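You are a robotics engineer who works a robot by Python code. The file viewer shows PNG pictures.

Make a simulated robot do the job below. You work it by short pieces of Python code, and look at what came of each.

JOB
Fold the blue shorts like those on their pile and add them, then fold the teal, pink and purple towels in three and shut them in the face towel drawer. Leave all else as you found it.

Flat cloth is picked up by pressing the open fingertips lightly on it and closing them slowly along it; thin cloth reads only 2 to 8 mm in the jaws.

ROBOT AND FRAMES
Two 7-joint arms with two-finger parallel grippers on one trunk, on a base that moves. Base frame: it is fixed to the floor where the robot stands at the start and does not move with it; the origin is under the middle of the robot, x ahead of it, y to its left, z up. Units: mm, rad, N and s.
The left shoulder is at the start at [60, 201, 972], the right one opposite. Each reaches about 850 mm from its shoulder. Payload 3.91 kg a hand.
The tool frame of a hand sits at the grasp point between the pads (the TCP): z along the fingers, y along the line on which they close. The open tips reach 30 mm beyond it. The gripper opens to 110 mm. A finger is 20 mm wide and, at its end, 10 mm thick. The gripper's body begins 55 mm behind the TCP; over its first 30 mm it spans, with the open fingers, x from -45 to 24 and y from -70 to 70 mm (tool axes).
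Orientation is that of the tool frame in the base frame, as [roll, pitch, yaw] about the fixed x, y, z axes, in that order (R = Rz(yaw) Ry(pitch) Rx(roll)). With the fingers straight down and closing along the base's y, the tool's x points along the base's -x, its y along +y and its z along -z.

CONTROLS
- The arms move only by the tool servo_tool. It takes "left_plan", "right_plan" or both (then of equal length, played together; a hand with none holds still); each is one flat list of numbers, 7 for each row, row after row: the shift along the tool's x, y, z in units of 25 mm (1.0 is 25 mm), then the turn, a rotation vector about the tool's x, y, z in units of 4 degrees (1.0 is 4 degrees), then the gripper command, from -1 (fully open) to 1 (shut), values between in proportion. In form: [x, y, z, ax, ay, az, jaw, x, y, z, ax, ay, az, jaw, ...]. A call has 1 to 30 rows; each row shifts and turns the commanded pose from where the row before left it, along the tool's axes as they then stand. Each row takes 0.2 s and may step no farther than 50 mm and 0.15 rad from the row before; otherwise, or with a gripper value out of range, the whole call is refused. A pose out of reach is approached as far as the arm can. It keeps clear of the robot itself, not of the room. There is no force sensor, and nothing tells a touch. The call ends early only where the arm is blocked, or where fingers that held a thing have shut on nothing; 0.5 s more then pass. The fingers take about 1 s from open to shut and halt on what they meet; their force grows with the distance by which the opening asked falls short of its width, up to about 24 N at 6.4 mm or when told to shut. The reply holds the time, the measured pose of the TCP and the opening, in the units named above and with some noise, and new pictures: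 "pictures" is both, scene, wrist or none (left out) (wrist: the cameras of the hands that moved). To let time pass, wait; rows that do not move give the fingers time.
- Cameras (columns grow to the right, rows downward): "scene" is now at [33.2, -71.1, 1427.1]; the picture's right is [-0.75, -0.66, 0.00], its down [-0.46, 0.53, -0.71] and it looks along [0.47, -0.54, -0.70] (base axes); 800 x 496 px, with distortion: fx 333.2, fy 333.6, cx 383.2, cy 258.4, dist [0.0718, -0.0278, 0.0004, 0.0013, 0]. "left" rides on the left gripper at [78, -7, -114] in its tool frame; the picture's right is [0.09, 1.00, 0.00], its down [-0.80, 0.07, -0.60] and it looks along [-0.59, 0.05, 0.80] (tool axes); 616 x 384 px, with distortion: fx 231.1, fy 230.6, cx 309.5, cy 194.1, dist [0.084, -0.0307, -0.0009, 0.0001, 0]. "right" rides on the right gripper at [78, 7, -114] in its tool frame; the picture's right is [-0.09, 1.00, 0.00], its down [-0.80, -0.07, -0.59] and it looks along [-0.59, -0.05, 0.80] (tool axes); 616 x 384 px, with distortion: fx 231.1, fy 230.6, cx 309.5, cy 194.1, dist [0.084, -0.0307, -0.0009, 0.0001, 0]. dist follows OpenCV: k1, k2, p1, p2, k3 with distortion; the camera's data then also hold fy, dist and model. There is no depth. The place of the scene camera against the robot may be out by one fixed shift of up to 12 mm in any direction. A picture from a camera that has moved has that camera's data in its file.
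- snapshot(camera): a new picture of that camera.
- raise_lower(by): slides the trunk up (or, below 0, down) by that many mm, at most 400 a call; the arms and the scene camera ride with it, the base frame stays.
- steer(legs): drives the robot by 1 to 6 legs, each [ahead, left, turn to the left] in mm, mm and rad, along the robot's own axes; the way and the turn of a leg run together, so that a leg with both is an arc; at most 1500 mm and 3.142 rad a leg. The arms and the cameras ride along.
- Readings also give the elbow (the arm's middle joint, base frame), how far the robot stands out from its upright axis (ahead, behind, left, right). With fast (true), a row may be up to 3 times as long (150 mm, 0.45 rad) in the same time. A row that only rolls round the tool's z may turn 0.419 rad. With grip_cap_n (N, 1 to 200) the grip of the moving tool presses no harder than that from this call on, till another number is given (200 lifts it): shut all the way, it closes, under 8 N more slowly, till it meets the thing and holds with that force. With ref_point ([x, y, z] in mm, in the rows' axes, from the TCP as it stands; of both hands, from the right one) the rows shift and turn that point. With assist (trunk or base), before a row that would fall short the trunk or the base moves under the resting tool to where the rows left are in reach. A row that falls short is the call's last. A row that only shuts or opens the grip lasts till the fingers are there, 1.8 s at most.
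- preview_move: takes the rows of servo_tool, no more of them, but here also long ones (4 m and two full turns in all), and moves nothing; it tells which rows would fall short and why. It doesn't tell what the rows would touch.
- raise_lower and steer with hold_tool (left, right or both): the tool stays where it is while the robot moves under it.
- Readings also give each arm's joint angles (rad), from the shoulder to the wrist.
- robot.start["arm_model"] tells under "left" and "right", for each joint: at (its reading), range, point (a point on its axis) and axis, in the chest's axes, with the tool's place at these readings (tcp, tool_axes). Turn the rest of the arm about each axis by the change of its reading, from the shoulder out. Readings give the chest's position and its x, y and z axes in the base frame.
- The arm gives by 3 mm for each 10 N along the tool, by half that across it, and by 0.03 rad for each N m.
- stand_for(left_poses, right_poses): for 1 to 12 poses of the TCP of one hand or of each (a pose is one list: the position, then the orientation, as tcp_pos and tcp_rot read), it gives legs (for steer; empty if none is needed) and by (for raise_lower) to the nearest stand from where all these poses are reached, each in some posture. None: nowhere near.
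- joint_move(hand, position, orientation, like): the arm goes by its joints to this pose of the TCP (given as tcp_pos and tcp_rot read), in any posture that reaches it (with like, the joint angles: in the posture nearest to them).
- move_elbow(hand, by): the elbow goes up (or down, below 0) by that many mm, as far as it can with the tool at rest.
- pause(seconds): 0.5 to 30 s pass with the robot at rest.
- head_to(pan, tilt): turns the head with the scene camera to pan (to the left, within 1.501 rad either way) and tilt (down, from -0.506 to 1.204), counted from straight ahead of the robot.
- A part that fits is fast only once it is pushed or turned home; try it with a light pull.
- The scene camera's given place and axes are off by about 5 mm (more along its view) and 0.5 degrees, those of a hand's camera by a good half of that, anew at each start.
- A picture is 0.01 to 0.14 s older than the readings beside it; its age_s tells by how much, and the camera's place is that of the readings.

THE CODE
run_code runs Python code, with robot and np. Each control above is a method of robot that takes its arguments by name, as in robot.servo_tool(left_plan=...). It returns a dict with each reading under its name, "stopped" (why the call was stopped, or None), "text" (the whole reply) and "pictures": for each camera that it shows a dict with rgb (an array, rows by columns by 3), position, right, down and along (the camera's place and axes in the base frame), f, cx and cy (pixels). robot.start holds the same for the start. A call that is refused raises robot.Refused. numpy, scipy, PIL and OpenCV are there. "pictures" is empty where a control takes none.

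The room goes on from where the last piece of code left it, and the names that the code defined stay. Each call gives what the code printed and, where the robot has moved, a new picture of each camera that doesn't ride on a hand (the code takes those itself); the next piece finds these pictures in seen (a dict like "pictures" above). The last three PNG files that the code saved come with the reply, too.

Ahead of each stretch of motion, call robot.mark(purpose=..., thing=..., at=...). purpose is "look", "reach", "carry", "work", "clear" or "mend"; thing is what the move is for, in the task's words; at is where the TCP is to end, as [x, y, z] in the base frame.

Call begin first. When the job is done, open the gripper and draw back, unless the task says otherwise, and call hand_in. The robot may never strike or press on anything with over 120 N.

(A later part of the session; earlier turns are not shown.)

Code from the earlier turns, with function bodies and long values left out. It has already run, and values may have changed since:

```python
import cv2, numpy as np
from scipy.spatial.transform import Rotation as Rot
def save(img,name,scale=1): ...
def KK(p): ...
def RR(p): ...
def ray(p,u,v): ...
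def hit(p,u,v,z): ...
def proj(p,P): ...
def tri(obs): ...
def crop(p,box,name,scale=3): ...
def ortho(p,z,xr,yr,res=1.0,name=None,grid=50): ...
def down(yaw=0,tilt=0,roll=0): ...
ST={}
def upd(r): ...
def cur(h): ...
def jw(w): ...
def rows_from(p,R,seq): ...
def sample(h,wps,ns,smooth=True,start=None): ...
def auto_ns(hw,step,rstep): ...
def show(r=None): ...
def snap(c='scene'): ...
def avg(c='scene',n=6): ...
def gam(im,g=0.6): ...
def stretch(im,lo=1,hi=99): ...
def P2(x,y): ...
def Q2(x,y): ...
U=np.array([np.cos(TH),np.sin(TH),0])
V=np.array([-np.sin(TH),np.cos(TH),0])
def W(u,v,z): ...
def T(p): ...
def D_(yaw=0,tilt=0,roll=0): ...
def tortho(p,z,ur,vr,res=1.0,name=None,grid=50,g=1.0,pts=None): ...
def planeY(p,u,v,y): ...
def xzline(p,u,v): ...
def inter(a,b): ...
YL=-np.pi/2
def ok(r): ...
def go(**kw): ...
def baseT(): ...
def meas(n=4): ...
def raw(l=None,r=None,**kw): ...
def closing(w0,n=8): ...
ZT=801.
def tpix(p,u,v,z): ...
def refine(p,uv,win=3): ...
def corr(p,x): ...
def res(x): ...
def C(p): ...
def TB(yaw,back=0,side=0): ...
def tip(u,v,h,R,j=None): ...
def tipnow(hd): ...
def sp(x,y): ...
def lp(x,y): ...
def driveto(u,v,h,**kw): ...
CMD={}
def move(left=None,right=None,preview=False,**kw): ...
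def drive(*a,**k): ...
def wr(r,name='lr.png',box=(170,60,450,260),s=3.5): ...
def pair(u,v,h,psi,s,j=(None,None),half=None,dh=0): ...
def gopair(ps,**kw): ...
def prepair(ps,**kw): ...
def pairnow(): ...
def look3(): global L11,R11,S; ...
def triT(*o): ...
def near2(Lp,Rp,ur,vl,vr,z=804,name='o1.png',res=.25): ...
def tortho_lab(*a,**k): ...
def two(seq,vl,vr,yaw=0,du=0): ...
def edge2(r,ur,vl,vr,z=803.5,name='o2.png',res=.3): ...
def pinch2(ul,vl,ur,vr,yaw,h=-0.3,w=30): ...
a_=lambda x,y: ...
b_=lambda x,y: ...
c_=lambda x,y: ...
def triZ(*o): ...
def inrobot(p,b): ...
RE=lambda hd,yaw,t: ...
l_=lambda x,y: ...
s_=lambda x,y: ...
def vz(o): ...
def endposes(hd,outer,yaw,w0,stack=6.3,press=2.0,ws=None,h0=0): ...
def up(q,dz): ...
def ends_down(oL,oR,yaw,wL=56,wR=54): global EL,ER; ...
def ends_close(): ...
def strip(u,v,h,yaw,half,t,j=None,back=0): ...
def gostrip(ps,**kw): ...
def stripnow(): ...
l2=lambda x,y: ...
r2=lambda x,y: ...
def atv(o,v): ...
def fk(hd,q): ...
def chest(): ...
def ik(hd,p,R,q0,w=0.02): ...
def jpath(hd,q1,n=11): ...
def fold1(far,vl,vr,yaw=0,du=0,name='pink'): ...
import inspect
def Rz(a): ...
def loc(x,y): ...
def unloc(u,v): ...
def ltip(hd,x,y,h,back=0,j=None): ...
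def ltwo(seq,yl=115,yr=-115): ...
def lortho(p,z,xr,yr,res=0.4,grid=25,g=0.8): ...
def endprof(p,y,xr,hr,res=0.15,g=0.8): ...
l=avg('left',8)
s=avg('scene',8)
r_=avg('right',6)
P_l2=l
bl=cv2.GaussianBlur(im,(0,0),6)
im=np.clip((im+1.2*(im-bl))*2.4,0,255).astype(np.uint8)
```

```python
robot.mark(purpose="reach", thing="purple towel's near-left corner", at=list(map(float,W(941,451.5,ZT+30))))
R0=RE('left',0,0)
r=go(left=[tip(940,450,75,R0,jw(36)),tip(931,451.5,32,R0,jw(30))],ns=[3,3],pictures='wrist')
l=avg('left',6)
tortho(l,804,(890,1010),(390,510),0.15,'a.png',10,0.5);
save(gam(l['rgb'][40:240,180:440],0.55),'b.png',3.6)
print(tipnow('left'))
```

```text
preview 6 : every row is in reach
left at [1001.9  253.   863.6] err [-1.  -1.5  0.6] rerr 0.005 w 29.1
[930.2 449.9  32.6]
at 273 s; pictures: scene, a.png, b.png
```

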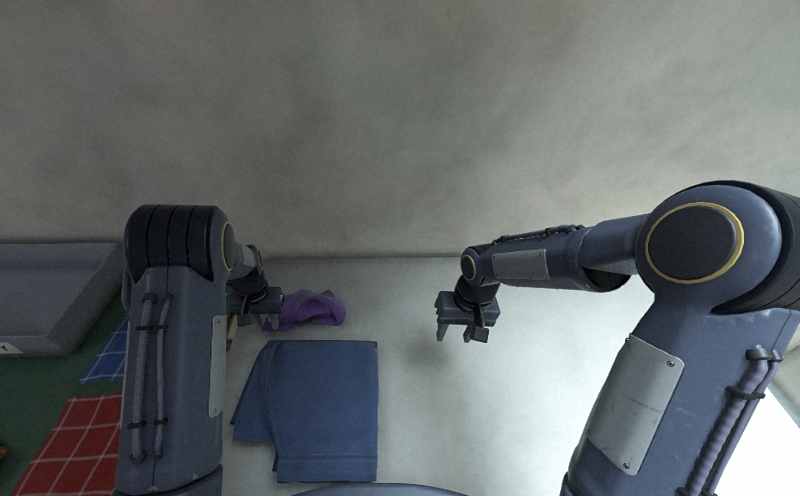

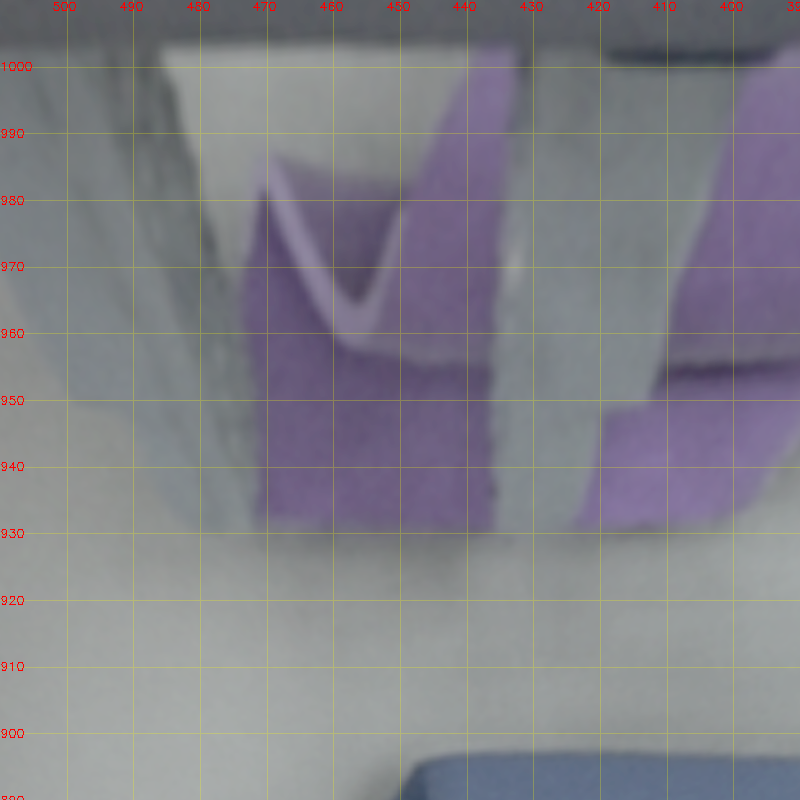

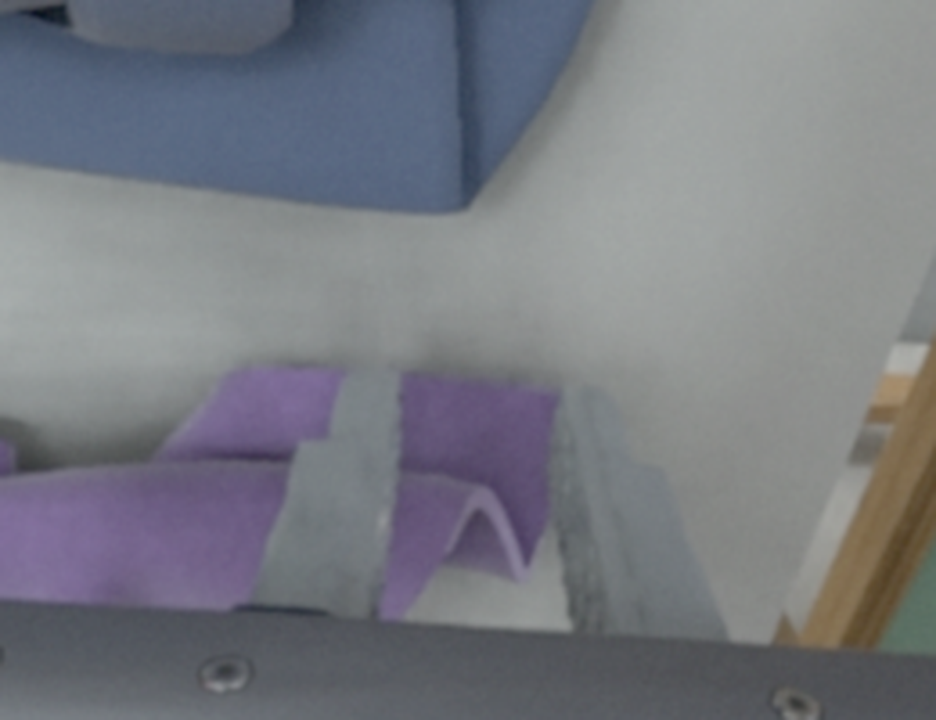

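```python
r=go(left=[tip(932,451.5,14,R0,jw(30)),tip(939.5,451.5,7,R0,jw(30)),tip(940,451.5,0,R0,jw(30))],ns=[2,2,2])
print('pressed',tipnow('left'))
r=raw(closing(30),None,pictures='wrist')
l=avg('left',4)
save(gam(l['rgb'][40:240,180:440],0.55),'b.png',3.6)
show()
```

```text
preview 6 : every row is in reach
left at [1010.7  250.7  833.4] err [-1.  -2.   2.4] rerr 0.005 w 29.1
pressed [939.3 449.4   2.4]
L [940.1 449.4 833.5] 4.1 R [825.7   6.2 961.1] 47.6 t 276.7
left [1011.4  250.6  833.5] rot [3.138 0.005 2.934] w 4.1 elb [810.0, 233.0, 1280.0] q [-0.136, 1.061, -0.56, 1.417, 0.215, 0.684, -0.295]
right [ 810.  -160.4  961.1] rot [ 3.04e+00 -2.00e-03  2.92e+00] w 47.6 elb [590.0, -221.0, 1390.0] q [-0.169, 0.564, -0.098, 1.888, -0.295, 0.733, 0.311]
base [413.8, 92.3, -0.224] trunk [-555.0, 35.0] out [600.0, 290.0, 340.0, 330.0] t 276.7
at 277 s; pictures: scene, b.png
```

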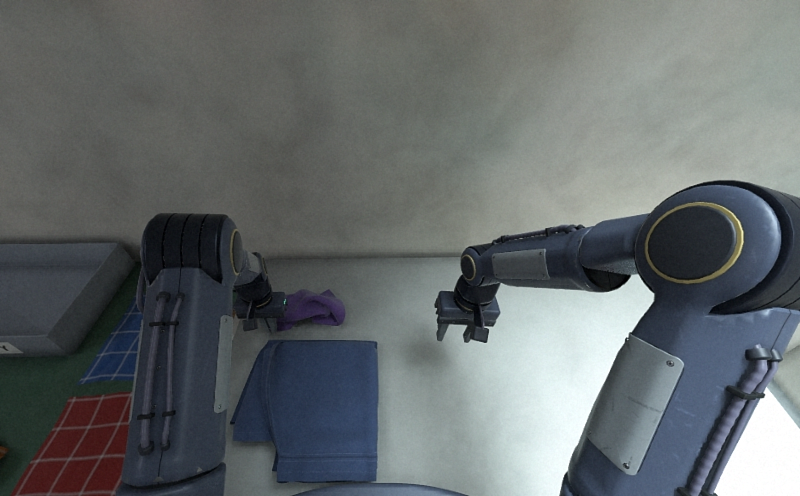

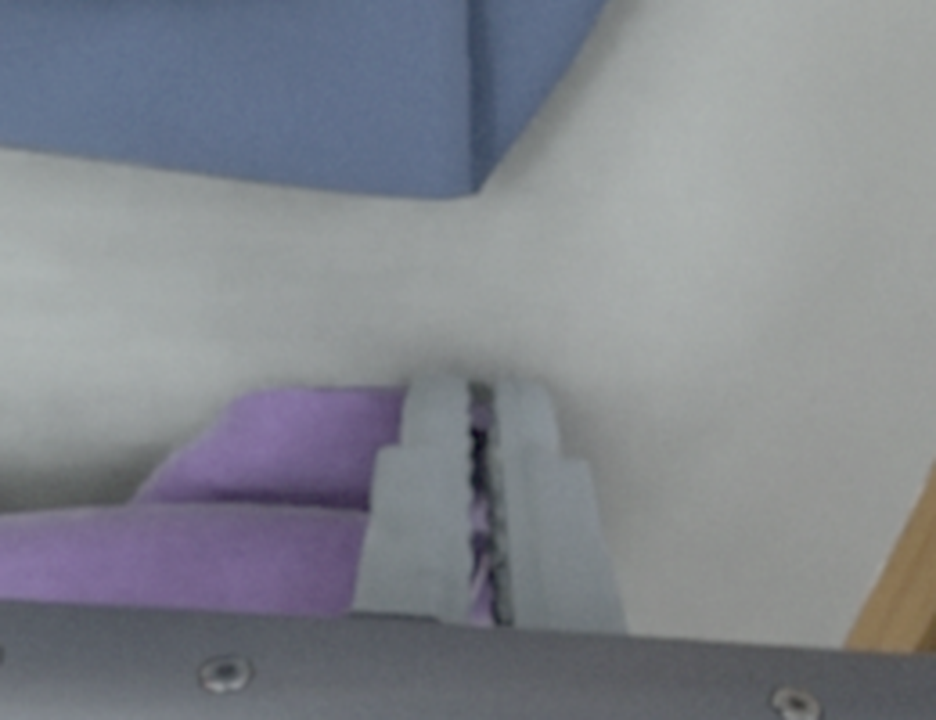

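```python
robot.mark(purpose="carry", thing="purple towel, lifted by its corner", at=list(map(float,W(965,310,ZT+470))))
way=[tip(944,448,35,R0,1),tip(975,415,160,TB(-0.45,-0.2),1),tip(988,360,320,TB(-1.05,-0.5),1),tip(988,310,455,TB(YL,-0.8),1)]
r=go(left=way,ns=[2,5,6,6],pictures='both')
s=avg('scene',5); l=avg('left',3); r_=avg('right',3)
save(gam(s['rgb'][60:400,150:500],0.7),'a.png',2.6)
save(np.vstack([gam(l['rgb'],0.7),gam(r_['rgb'],0.7)]),'lr.png',1.4)
show()
```

```text
preview 19 : every row is in reach
left at [1007.9  106.2 1277.5] err [-1.2 -2.6  0.6] rerr 0.003 w 4.1
left [1007.9  106.2 1277.5] rot [2.342 0.    1.365] w 4.1 elb [597.0, 302.0, 1440.0] q [-0.819, 0.309, -0.515, 1.471, -0.543, 0.775, -1.056]
right [ 810.1 -160.4  961. ] rot [ 3.04e+00 -2.00e-03  2.92e+00] w 47.6 elb [590.0, -221.0, 1390.0] q [-0.168, 0.565, -0.098, 1.887, -0.295, 0.735, 0.309]
base [413.8, 92.3, -0.224] trunk [-555.0, 35.0] out [600.0, 290.0, 310.0, 330.0] t 281.1
at 284 s; pictures: scene, a.png, lr.png
```

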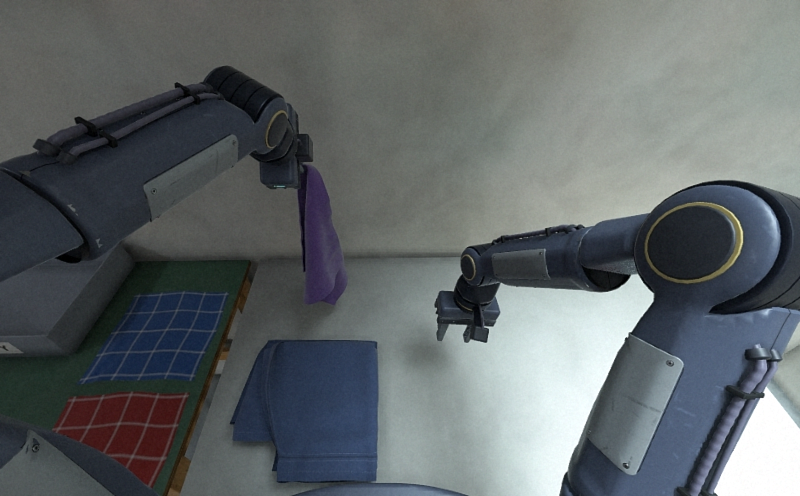

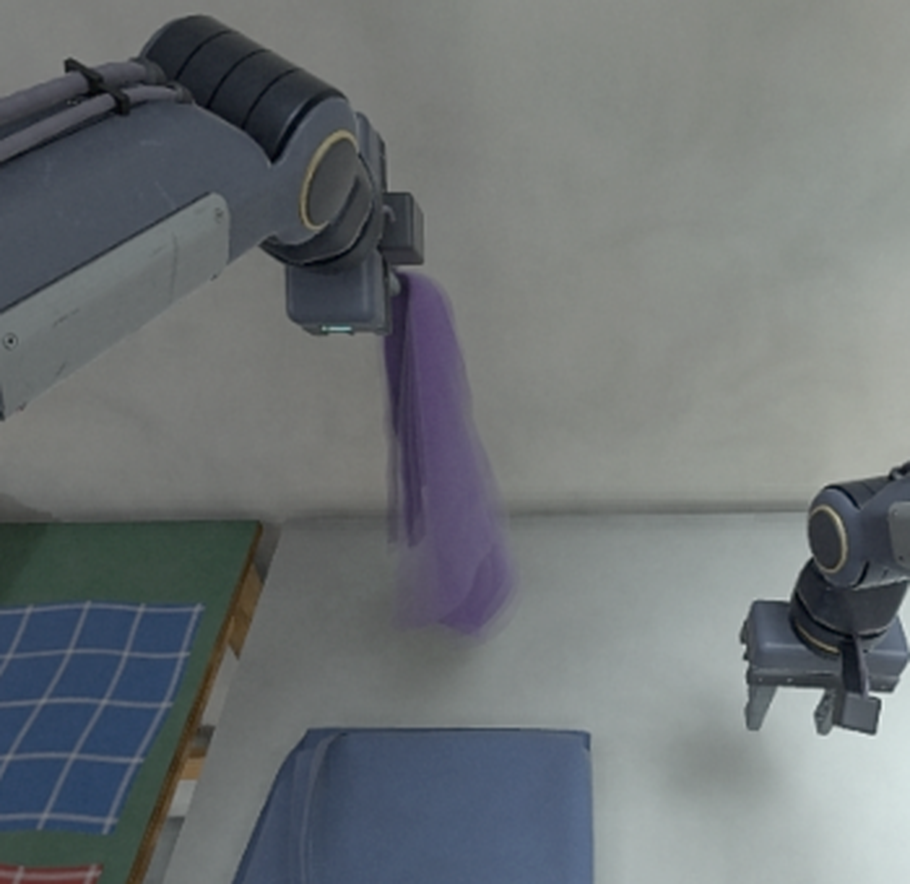

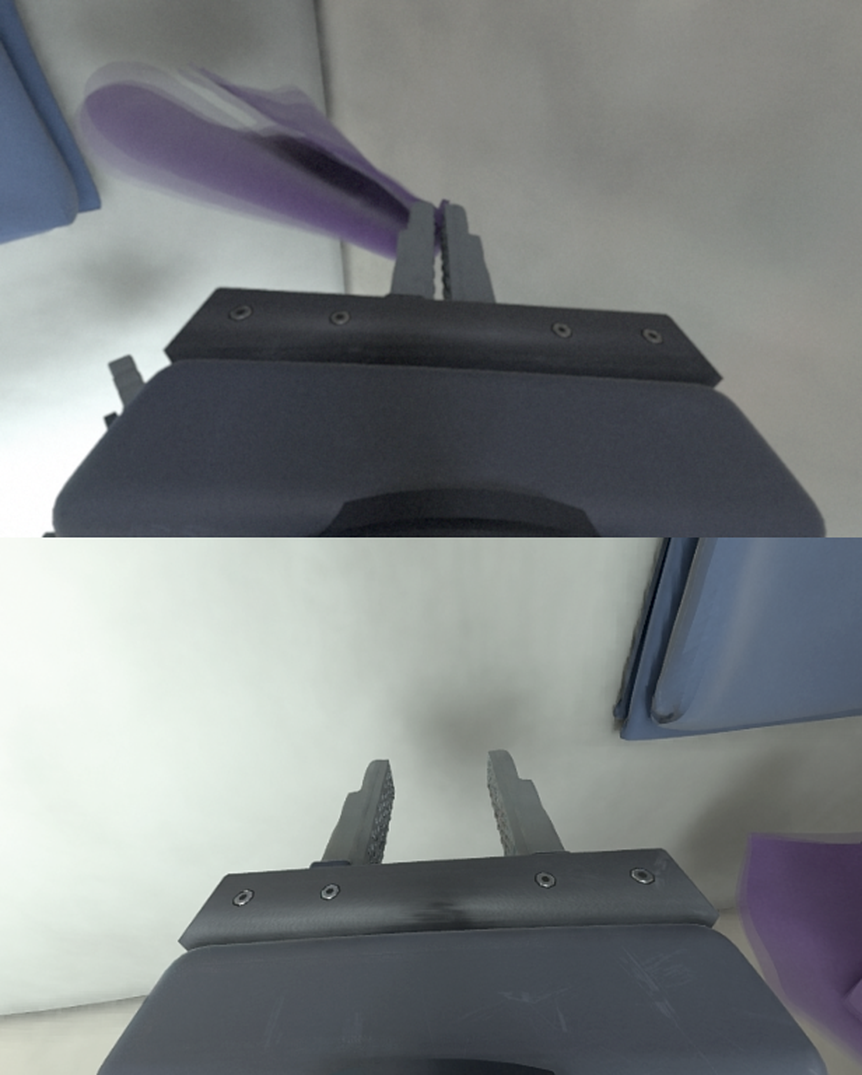

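```python
robot.mark(purpose="carry", thing="purple towel to the clear table", at=list(map(float,W(735,-255,ZT+476))))
driveto(160,-385,0)
CMD.clear()
print(baseT(),tipnow('left'),tipnow('right'))
import time
s=snap('scene'); r_=snap('right'); l=snap('left')
save(gam(s['rgb'][100:360,230:450],0.8),'a.png',4)
save(np.vstack([gam(l['rgb'],0.7),gam(r_['rgb'],0.7)]),'lr.png',1.4)
```

```text
base(T) [ 1.58641e+02 -3.74405e+02 -1.50000e-02] L [ 755.6 -244.9  455.4] R [ 595.4 -543.6  130.3]
(np.float64(158.64070784073002), np.float64(-374.40462846470274), -0.014999999999999986) [ 755.6 -244.9  455.4] [ 595.4 -543.6  130.3]
at 289 s; pictures: scene, a.png, lr.png
```

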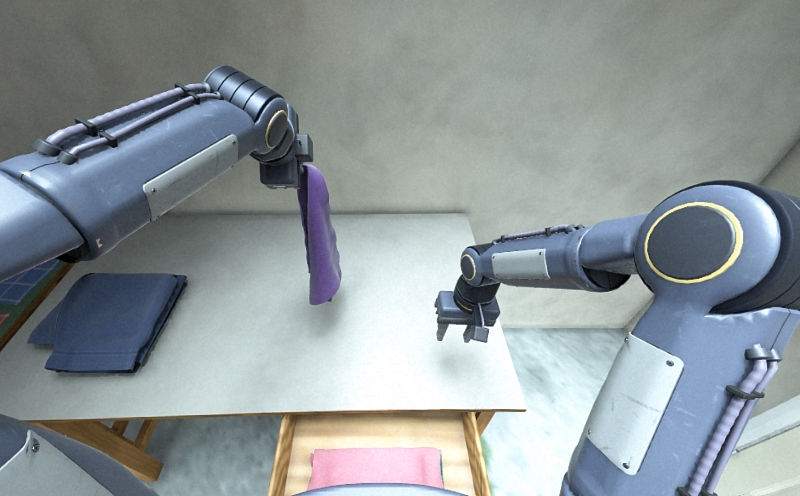

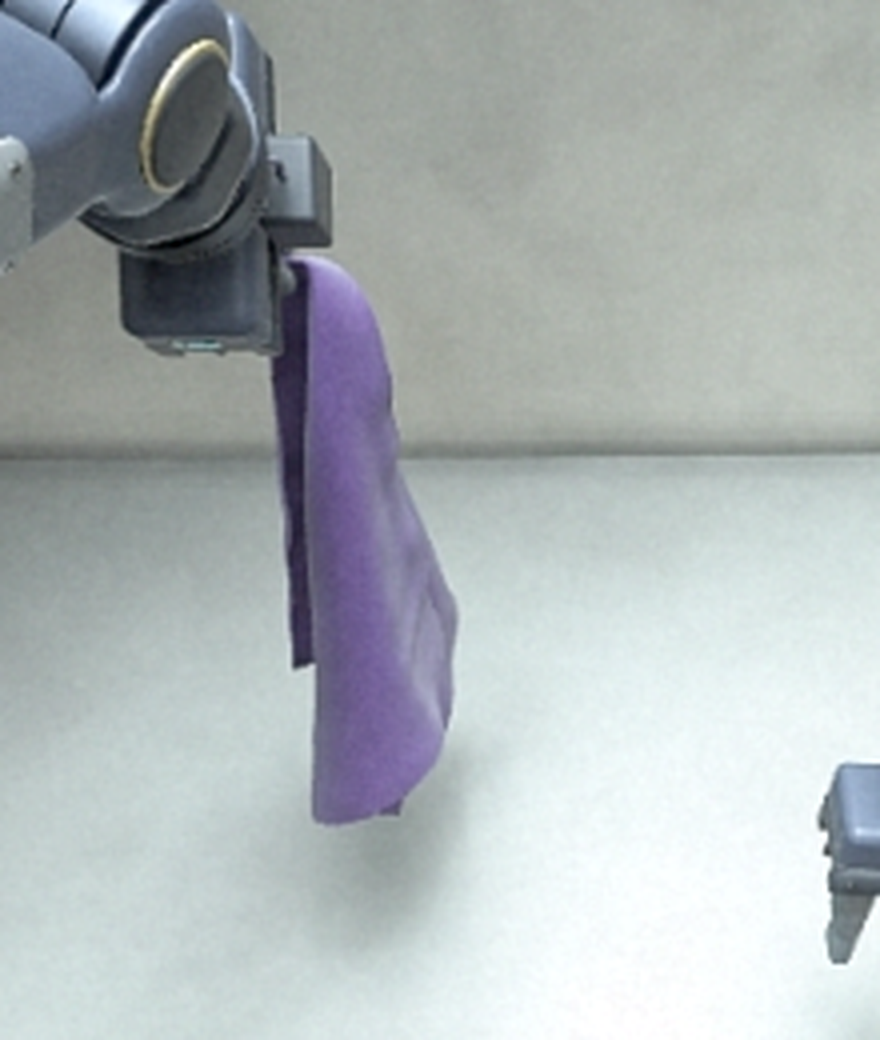

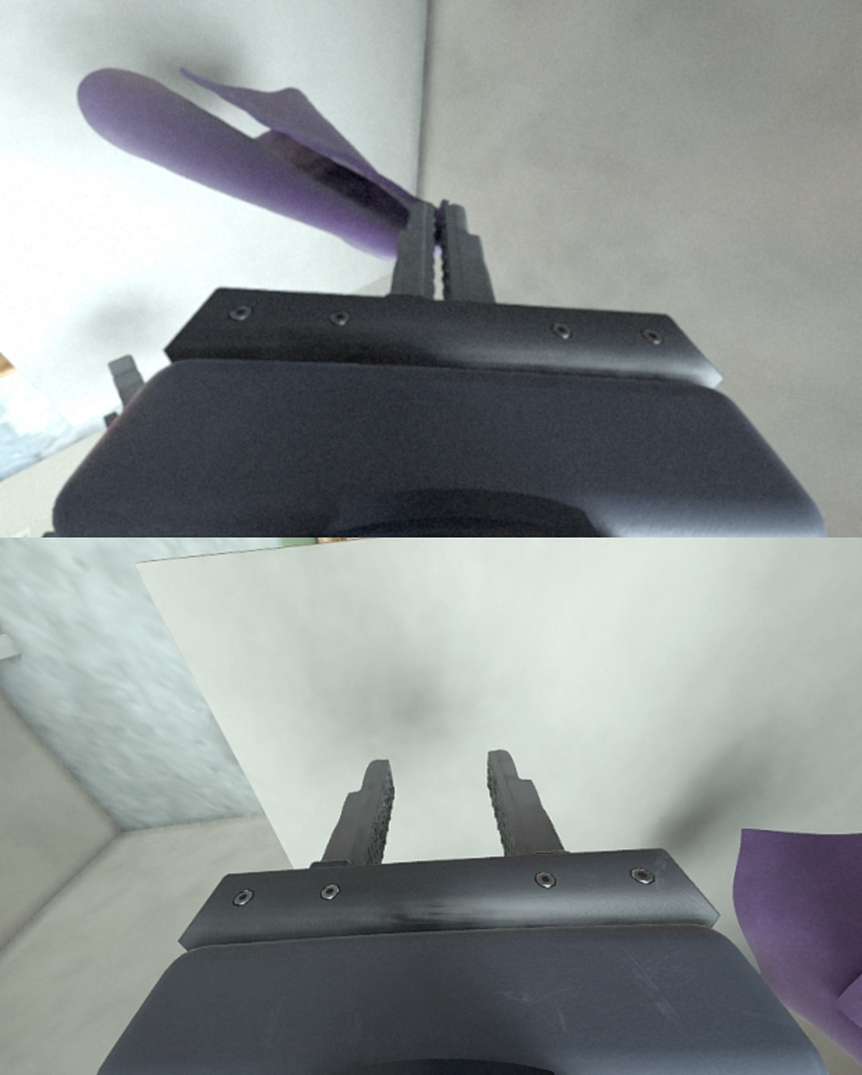

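```python
for i in range(2):
    s0=snap('scene')
s=avg('scene',3); l=avg('left',3); r_=avg('right',3)
H_s,H_l,H_r=s,l,r_
def zoom(p,box,sc,g=0.7,grid=10):
    x0,y0,x1,y1=box
    im=cv2.resize(gam(p['rgb'][y0:y1,x0:x1],g),None,fx=sc,fy=sc,interpolation=cv2.INTER_CUBIC).copy()
    for x in range((x0//grid+1)*grid,x1,grid):
        k=int((x-x0+0.5)*sc); cv2.line(im,(k,0),(k,6),(255,0,0),1)
        if x%(2*grid)==0: cv2.putText(im,str(x),(k-12,18),0,0.4,(255,0,0),1)
    for y in range((y0//grid+1)*grid,y1,grid):
        k=int((y-y0+0.5)*sc); cv2.line(im,(0,k),(6,k),(255,0,0),1)
        if y%(2*grid)==0: cv2.putText(im,str(y),(8,k+4),0,0.4,(255,0,0),1)
    return im
save(zoom(s,(270,150,380,320),6,0.8),'a.png')
save(zoom(l,(40,30,340,200),3.6,0.55),'b.png')
save(zoom(r_,(490,180,616,384),5,0.6),'c.png')
show()
```

```text
left [ 669.6 -387.9 1277.3] rot [2.342e+00 2.000e-03 1.370e+00] w 4.1 elb [258.0, -194.0, 1440.0] q [-0.819, 0.309, -0.515, 1.471, -0.543, 0.775, -1.056]
right [ 473.  -655.5  961.1] rot [ 3.040e+00 -2.000e-03  2.923e+00] w 47.6 elb [254.0, -717.0, 1390.0] q [-0.169, 0.565, -0.098, 1.888, -0.295, 0.733, 0.309]
base [79.9, -398.7, -0.218] trunk [-555.0, 35.0] out [600.0, 290.0, 310.0, 330.0] t 288.3
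at 295 s; pictures: a.png, b.png, c.png
```

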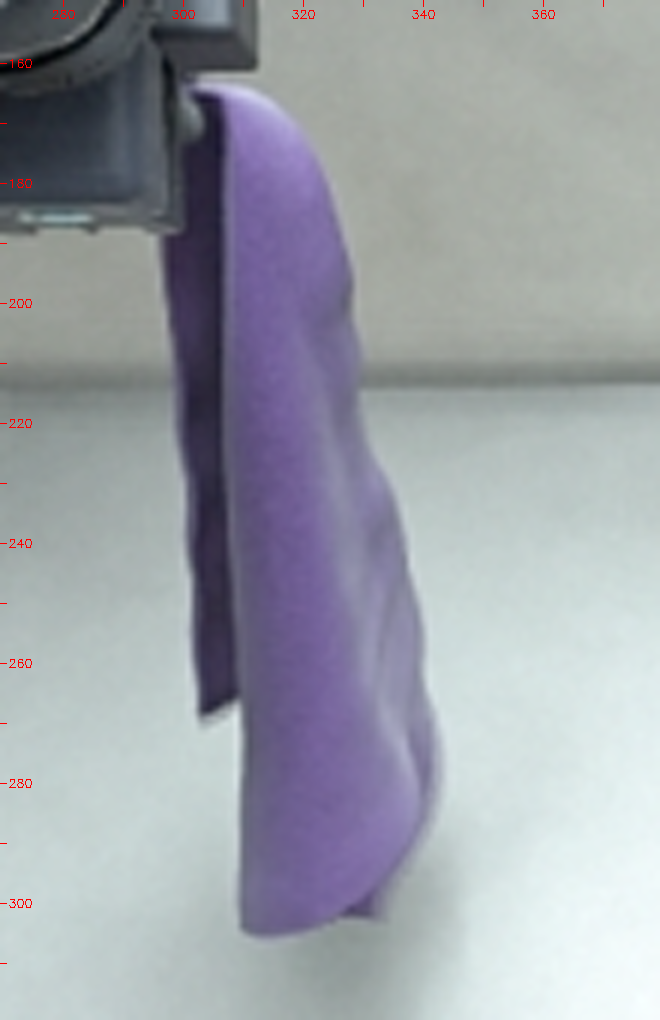

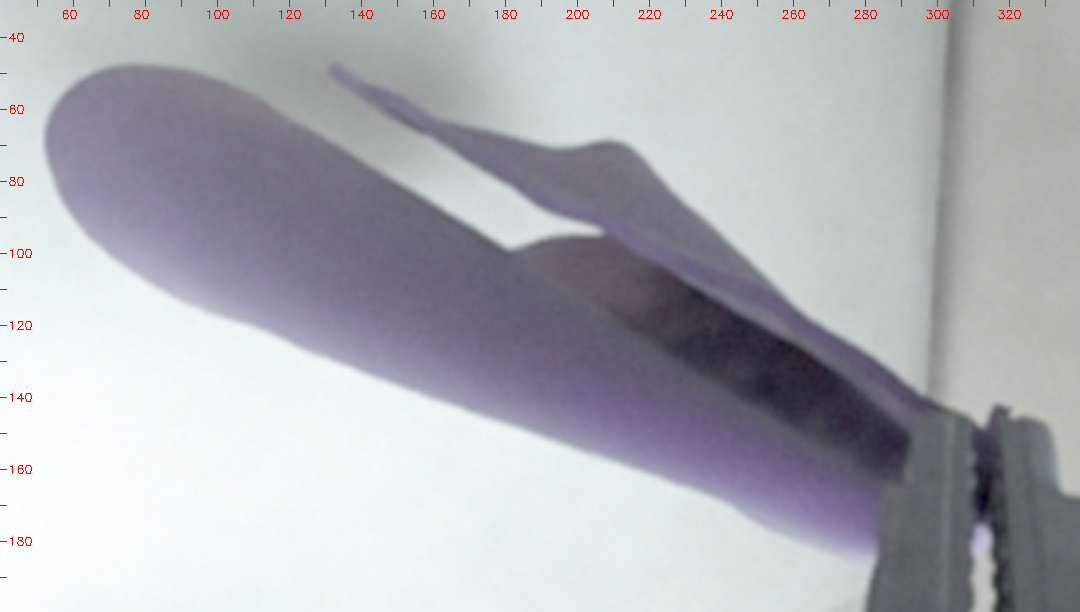

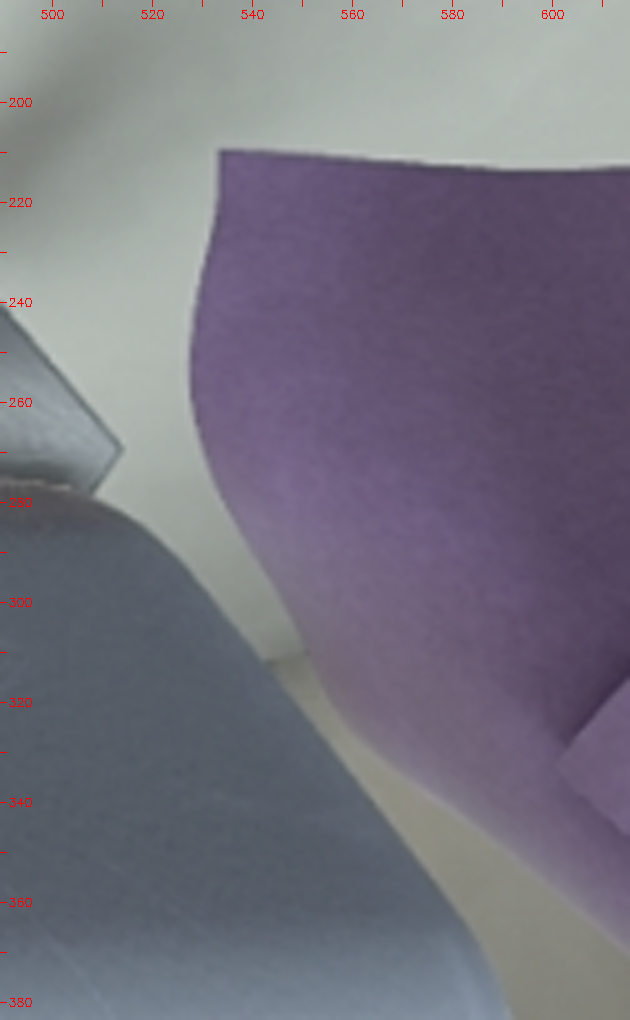

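```python
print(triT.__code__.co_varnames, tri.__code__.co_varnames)
def ray(p,px):
    K=np.array([[p['f'],0,p['cx']],[0,p.get('fy',p['f']),p['cy']],[0,0,1.]])
    n=cv2.undistortPoints(np.array([[px]],float),K,np.array(p['dist'],float)).ravel()
    d=n[0]*np.array(p['right'])+n[1]*np.array(p['down'])+np.array(p['along'])
    return np.array(p['position'],float),d/np.linalg.norm(d)
def tri3(*obs):
    A=np.zeros((3,3));b=np.zeros(3);rs=[ray(p,px) for p,px in obs]
    for o,d in rs:
        M=np.eye(3)-np.outer(d,d);A+=M;b+=M@o
    X=np.linalg.solve(A,b)
    res=[round(float(np.linalg.norm(np.cross(X-o,d))),1) for o,d in rs]
    q=T(X); return np.round([q[0],q[1],q[2]-ZT],1),res
cs=C(H_s)
print('bottom',tri3((cs,(333,302)),(H_r,(533.5,209.5))))
print('e1',tri3((cs,(303,269)),(H_l,(131.5,48.5))))
print('e2',tri3((cs,(331,272)),(H_r,(600.5,333.5))))
print('bulge',tri3((cs,(313,305.5)),(H_l,(52,68))))
```

```text
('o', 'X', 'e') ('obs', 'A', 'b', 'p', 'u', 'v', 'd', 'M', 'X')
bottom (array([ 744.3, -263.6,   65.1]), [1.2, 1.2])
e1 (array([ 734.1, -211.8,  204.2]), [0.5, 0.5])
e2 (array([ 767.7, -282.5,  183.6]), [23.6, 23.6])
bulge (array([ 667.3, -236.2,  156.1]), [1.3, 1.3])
at 295 s; pictures: none, as the robot has not moved
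```

```python
o,d=ray(H_r,(600.5,333.5))
for t in (300,320,340,360,380):
    X=o+t*d; q=T(X); print(t,np.round([q[0],q[1],q[2]-ZT]),np.round(np.array(proj(cs,X[None])).ravel(),1), round(np.linalg.norm(X-W(755.6,-245,ZT+455))))
am=robot.start['arm_model']['right']
print({k:(v if k!='joints' else None) for k,v in am.items()} if isinstance(am,dict) else am)
if isinstance(am,dict) and 'joints' in am:
    for j in am['joints']: print(j)
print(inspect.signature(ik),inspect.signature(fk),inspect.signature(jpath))
```

```text
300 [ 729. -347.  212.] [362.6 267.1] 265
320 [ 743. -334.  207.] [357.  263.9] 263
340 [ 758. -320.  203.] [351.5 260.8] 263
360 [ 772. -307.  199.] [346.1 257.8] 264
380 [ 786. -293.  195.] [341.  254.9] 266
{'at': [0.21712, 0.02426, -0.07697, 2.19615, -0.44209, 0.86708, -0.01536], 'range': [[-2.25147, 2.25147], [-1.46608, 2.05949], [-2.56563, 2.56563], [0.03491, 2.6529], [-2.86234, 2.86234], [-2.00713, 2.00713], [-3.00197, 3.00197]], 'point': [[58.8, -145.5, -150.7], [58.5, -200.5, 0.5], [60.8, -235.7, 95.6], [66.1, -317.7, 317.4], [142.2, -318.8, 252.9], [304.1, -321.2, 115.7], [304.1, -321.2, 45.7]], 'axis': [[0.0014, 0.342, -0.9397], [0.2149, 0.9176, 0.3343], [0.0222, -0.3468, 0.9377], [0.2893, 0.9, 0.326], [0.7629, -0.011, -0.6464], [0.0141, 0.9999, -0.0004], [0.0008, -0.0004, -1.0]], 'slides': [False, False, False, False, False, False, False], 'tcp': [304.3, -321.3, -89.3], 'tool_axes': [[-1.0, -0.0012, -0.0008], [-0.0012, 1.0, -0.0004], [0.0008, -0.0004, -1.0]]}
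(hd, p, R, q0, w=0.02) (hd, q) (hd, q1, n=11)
at 295 s; pictures: none, as the robot has not moved
```

```python
U_=np.array(U);V_=np.array(V);Z_=np.array([0,0,1.])
def tv(a): return a[0]*U_+a[1]*V_+a[2]*Z_
def RZX(z,x):
    z=tv(z);z/=np.linalg.norm(z);x=tv(x);x=x-z*(x@z);x/=np.linalg.norm(x)
    return Rot.from_matrix(np.column_stack([x,np.cross(z,x),z]))
def side(az,pitch,roll=0):
    z=(np.cos(az)*np.cos(pitch),np.sin(az)*np.cos(pitch),-np.sin(pitch))
    return RZX(z,(0,0,-1))*Rot.from_rotvec([0,0,roll])
RLh=Rz(-np.pi/2)*TB(YL,-0.8)
RRs=side(np.radians(78),np.radians(20))
CMD.clear()
p=move(left=[tip(720,-300,455,RLh,1)],right=[tip(652,-445,232,RRs,jw(36))],ns=[18],preview=True)
for hd,e in (('left',tip(720,-300,455,RLh,1)),('right',tip(652,-445,232,RRs,1))):
    q0=np.array(ST[hd+'_joints']) if hd+'_joints' in ST else None
    print([k for k in ST.keys()][:40]) if q0 is None else None
    break
```

```text
preview 18 : every row is in reach
['stopped', 't', 'left_tcp_pos', 'left_tcp_rot', 'left_gripper_width', 'left_joint angles', 'left_elbow', 'right_tcp_pos', 'right_tcp_rot', 'right_gripper_width', 'right_joint angles', 'right_elbow', 'trunk travel left (down, up)', 'robot x, y, heading', 'stands out', 'chest position', 'chest axes', 'head pan, tilt', 'arm_model', "left joints allow a turn about the tool's z of", 'taken', "right joints allow a turn about the tool's z of", 'left hand out of reach, approached as far as the arm can', 'stopped in row 1 (left hand)', 'stopped in row 7 (right hand)']
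at 295 s; pictures: scene
```

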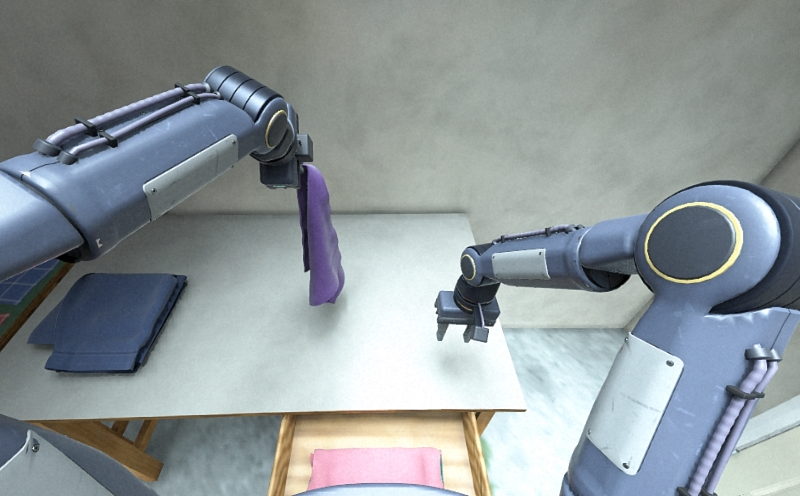

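```python
robot.mark(purpose="reach", thing="purple towel's second corner", at=list(map(float,tip(652,-445,232,RRs,1)[0])))
r=go(left=[tip(720,-300,455,RLh,1)],right=[tip(652,-445,232,RRs,jw(36))],ns=[18],pictures='both')
for i in range(3): s0=snap('scene')
s=snap('scene'); r_=snap('right'); l=snap('left')
H_s,H_l,H_r=s,l,r_
save(zoom(s,(290,150,480,370),4.5,0.8),'a.png')
save(zoom(r_,(0,0,616,384),1.8,0.7,20),'b.png')
save(zoom(l,(0,0,400,240),2.6,0.6,20),'c.png')
show()
```

```text
preview 18 : every row is in reach
left at [ 648.4 -418.  1276.9] err [-0.7 -0.1 -0. ] rerr 0.002 w 3.9
right at [ 536.8 -594.1 1043.3] err [-0.8 -1.   0. ] rerr 0.004 w 35.5
left [ 648.4 -418.  1276.9] rot [ 2.342  0.    -0.201] w 3.9 elb [381.0, -174.0, 1380.0] q [-0.065, 0.585, 0.101, 0.902, 0.387, 1.573, -2.964]
right [ 536.8 -594.1 1043.3] rot [ 3.135  1.224 -1.991] w 35.5 elb [196.0, -924.0, 1188.0] q [0.963, 1.045, 1.178, 1.834, -0.089, 0.606, -1.491]
base [79.9, -398.7, -0.216] trunk [-555.0, 35.0] out [660.0, 290.0, 350.0, 560.0] t 299.0
at 300 s; pictures: scene, a.png, b.png, c.png
```

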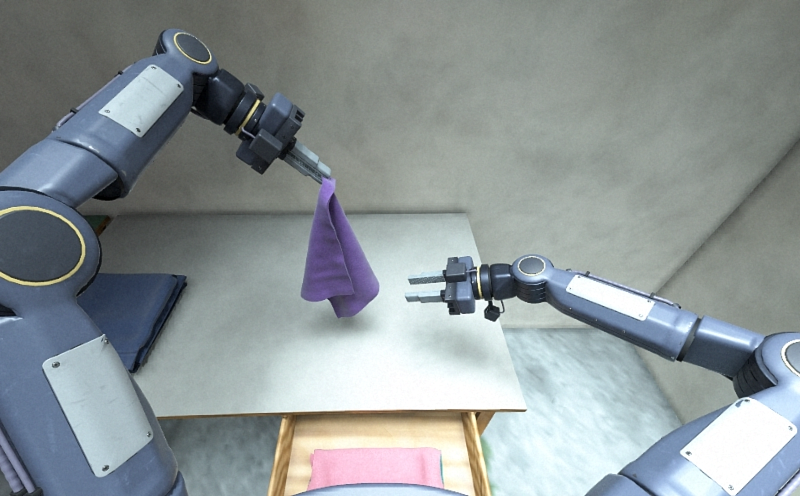

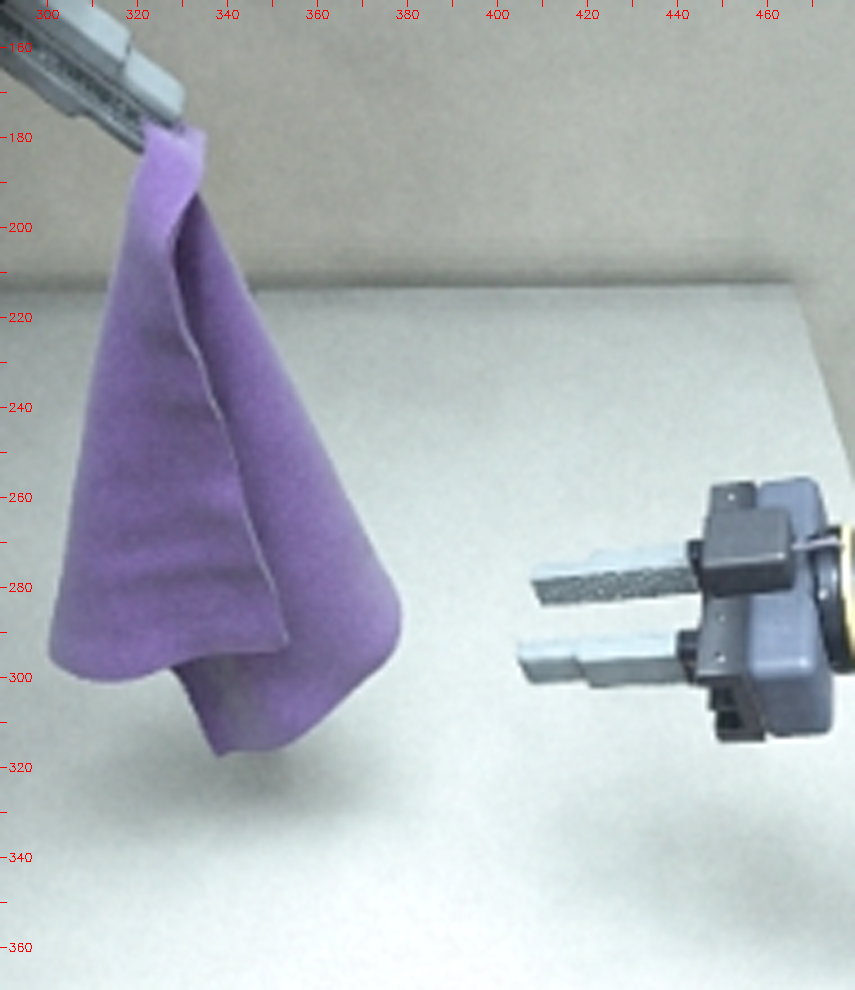

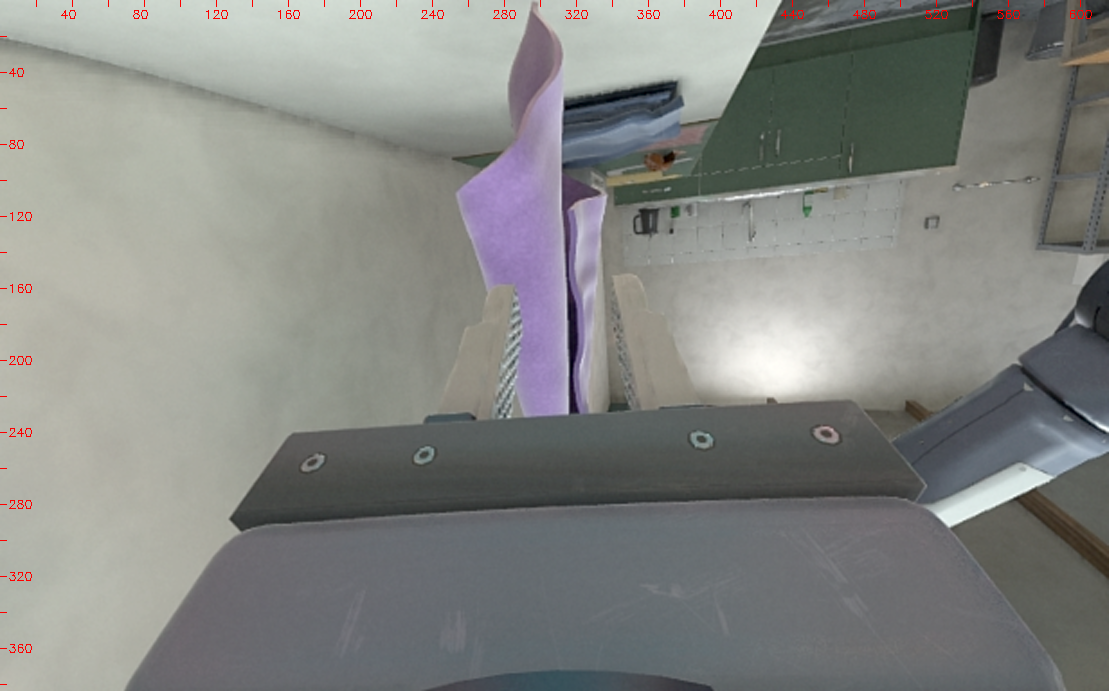

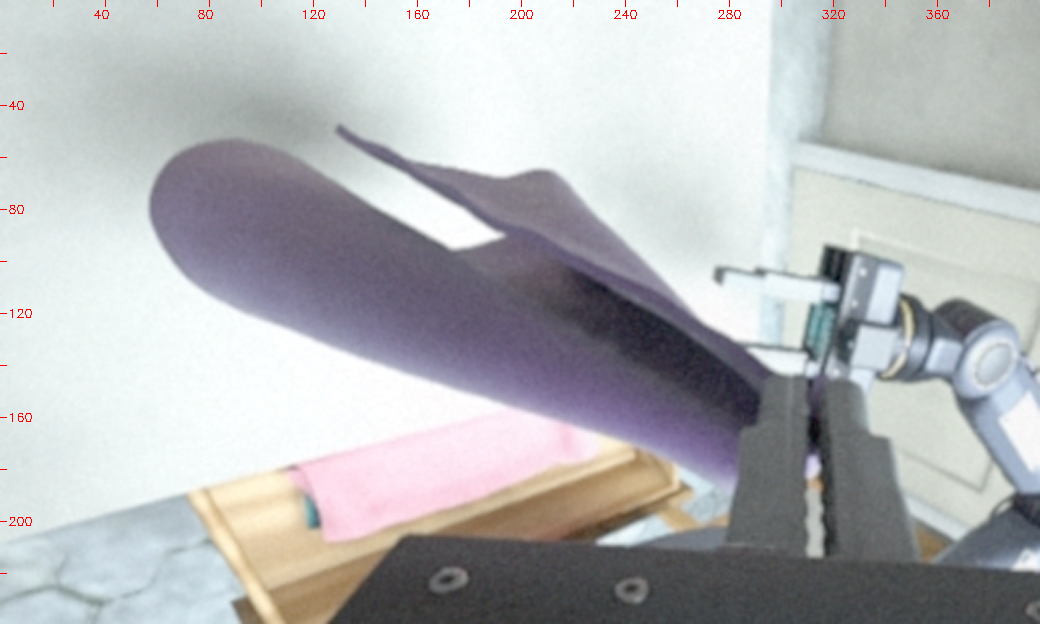

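```python
s=avg('scene',4); r_=avg('right',4); l=avg('left',3)
H_s,H_l,H_r=s,l,r_
cs=C(s)
save(np.hstack([zoom(r_,(250,0,360,230),4.5,0.9),zoom(s,(295,160,385,325),230*4.5/165,0.8)[:1035]]) if False else zoom(r_,(260,60,360,200),7,1.0),'a.png')
save(zoom(s,(295,230,385,325),9,0.8),'b.png')
print('e2',tri3((cs,(353.5,292.5)),(r_,(316,116))))
print('bottom',tri3((cs,(338,317)),(r_,(295,0))))
q=T(r_['position']); print(q, q[2]-ZT)
```

```text
e2 (array([ 669.1, -328.7,  198.4]), [1.1, 1.1])
bottom (array([ 694.5, -280.7,   69.9]), [1.0, 1.0])
[ 611.11074243 -602.46573387 1009.5       ] 208.5
at 300 s; pictures: a.png, b.png
```

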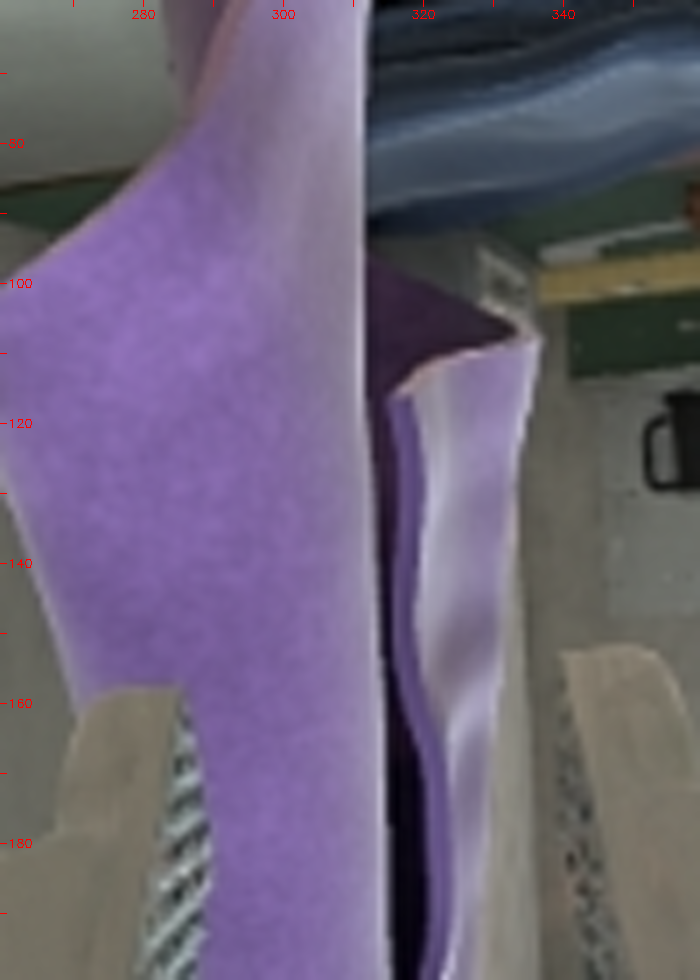

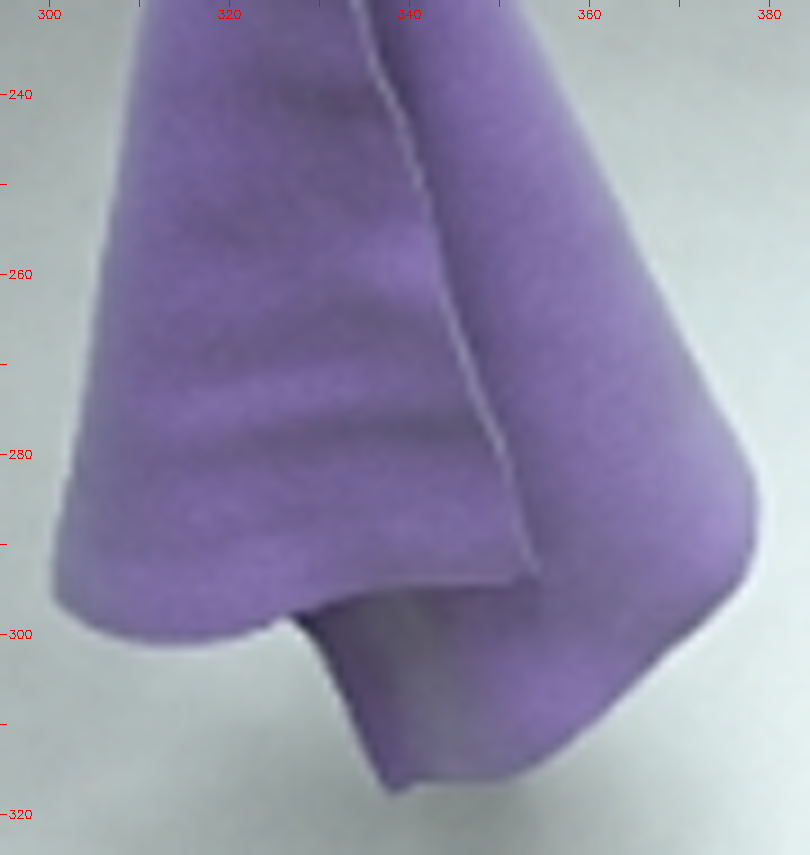

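```python
s=avg('scene',5); r_=avg('right',5); cs=C(s)
g=cv2.cvtColor(s['rgb'],cv2.COLOR_RGB2GRAY).astype(float)
guess=np.array([(353.5,293),(351,281),(347,270),(343,258),(341,249),(336,232),(330,220),(327,205)])
gr=r_['rgb'].astype(float).sum(2)/3
# right cam: dark gap's two borders
rows=[]
for y in range(116,229,8):
    pr=cv2.GaussianBlur(gr,(1,3),0)[y,305:330]; k=np.argmin(pr)
    lo=k
    while lo>0 and pr[lo]<pr[k]+0.5*(pr[2]-pr[k]): lo-=1
    hi=k
    while hi<24 and pr[hi]<pr[k]+25: hi+=1
    rows.append((y,305+lo+.5,305+hi-.5))
rows=np.array(rows)
for px in guess:
    o,d=ray(cs,tuple(px)); ts=np.linspace(550,850,601); X=o+ts[:,None]*d
    uv=np.array(proj(r_,X))[:,:2]
    e=uv[:,0]-(np.interp(uv[:,1],rows[:,0],rows[:,2])+1.3)
    k=np.argmin(abs(e)); q=T(X[k]); dep=(X[k]-r_['position'])@r_['along']
    gap=(np.interp(uv[k,1],rows[:,0],rows[:,2])-np.interp(uv[k,1],rows[:,0],rows[:,1]))*dep/231
    print(px,np.round([q[0],q[1],q[2]-ZT],1),np.round(uv[k]),'gap',round(gap,1))
print(rows)
save(zoom(r_,(270,90,360,235),7,1.0),'a.png')
```

```text
[353.5 293. ] [ 669.  -328.4  195.1] [317. 112.] gap 4.6
[351. 281.] [ 672.5 -325.4  231.3] [317. 145.] gap 2.4
[347. 270.] [ 671.1 -319.9  267.4] [321. 173.] gap 6.1
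[343. 258.] [ 674.5 -314.5  298.9] [321. 196.] gap 5.4
[341. 249.] [ 678.5 -312.2  319.6] [319. 210.] gap 3.7
[336. 232.] [ 679.5 -307.   362.2] [322. 236.] gap 7.2
[330. 220.] [ 683.1 -298.8  387.6] [322. 249.] gap 7.6
[327. 205.] [ 685.8 -297.1  418.5] [322. 266.] gap 7.8
[[116.  311.5 315.5]
 [124.  312.5 316.5]
 [132.  313.5 316.5]
 [140.  313.5 315.5]
 [148.  313.5 315.5]
 [156.  314.5 316.5]
 [164.  314.5 318.5]
 [172.  314.5 319.5]
 [180.  315.5 319.5]
 [188.  315.5 320.5]
 [196.  315.5 319.5]
 [204.  315.5 317.5]
 [212.  315.5 318.5]
 [220.  315.5 319.5]
 [228.  315.5 320.5]]
at 300 s; pictures: a.png
```

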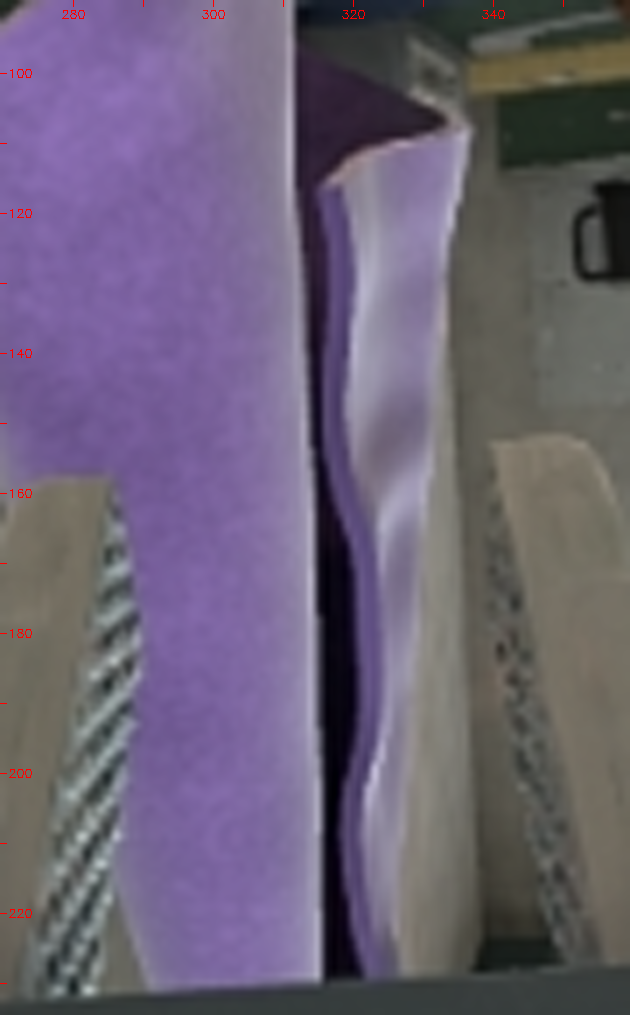

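```python
def byfar(P,az,pitch,w):
    R=side(np.radians(az),np.radians(pitch)); c=np.array([np.sin(np.radians(az)),-np.cos(np.radians(az))])
    return tip(P[0]-w/2*c[0],P[1]-w/2*c[1],P[2],R,jw(w))
robot.mark(purpose="reach", thing="purple towel's second corner", at=list(map(float,byfar((700,-340,219),70,13,36)[0])))
r=go(right=[byfar((665,-365,221),72,14,36),byfar((678,-345,219),70,13,36),byfar((702,-340,219),70,13,36)],ns=[4,2,4],pictures='both')
for i in range(2): s0=snap('scene')
s=avg('scene',2); r_=avg('right',2)
save(zoom(s,(290,210,430,330),7,0.8),'a.png')
save(zoom(r_,(220,20,400,235),5,0.9),'b.png')
print(tipnow('right'))
```

```text
preview 10 : every row is in reach
right at [ 588.2 -489.5 1027.2] err [-0.2  0.5  0.5] rerr 0.004 w 35.5
[ 684.8 -333.4  219.5]
at 304 s; pictures: scene, a.png, b.png
```

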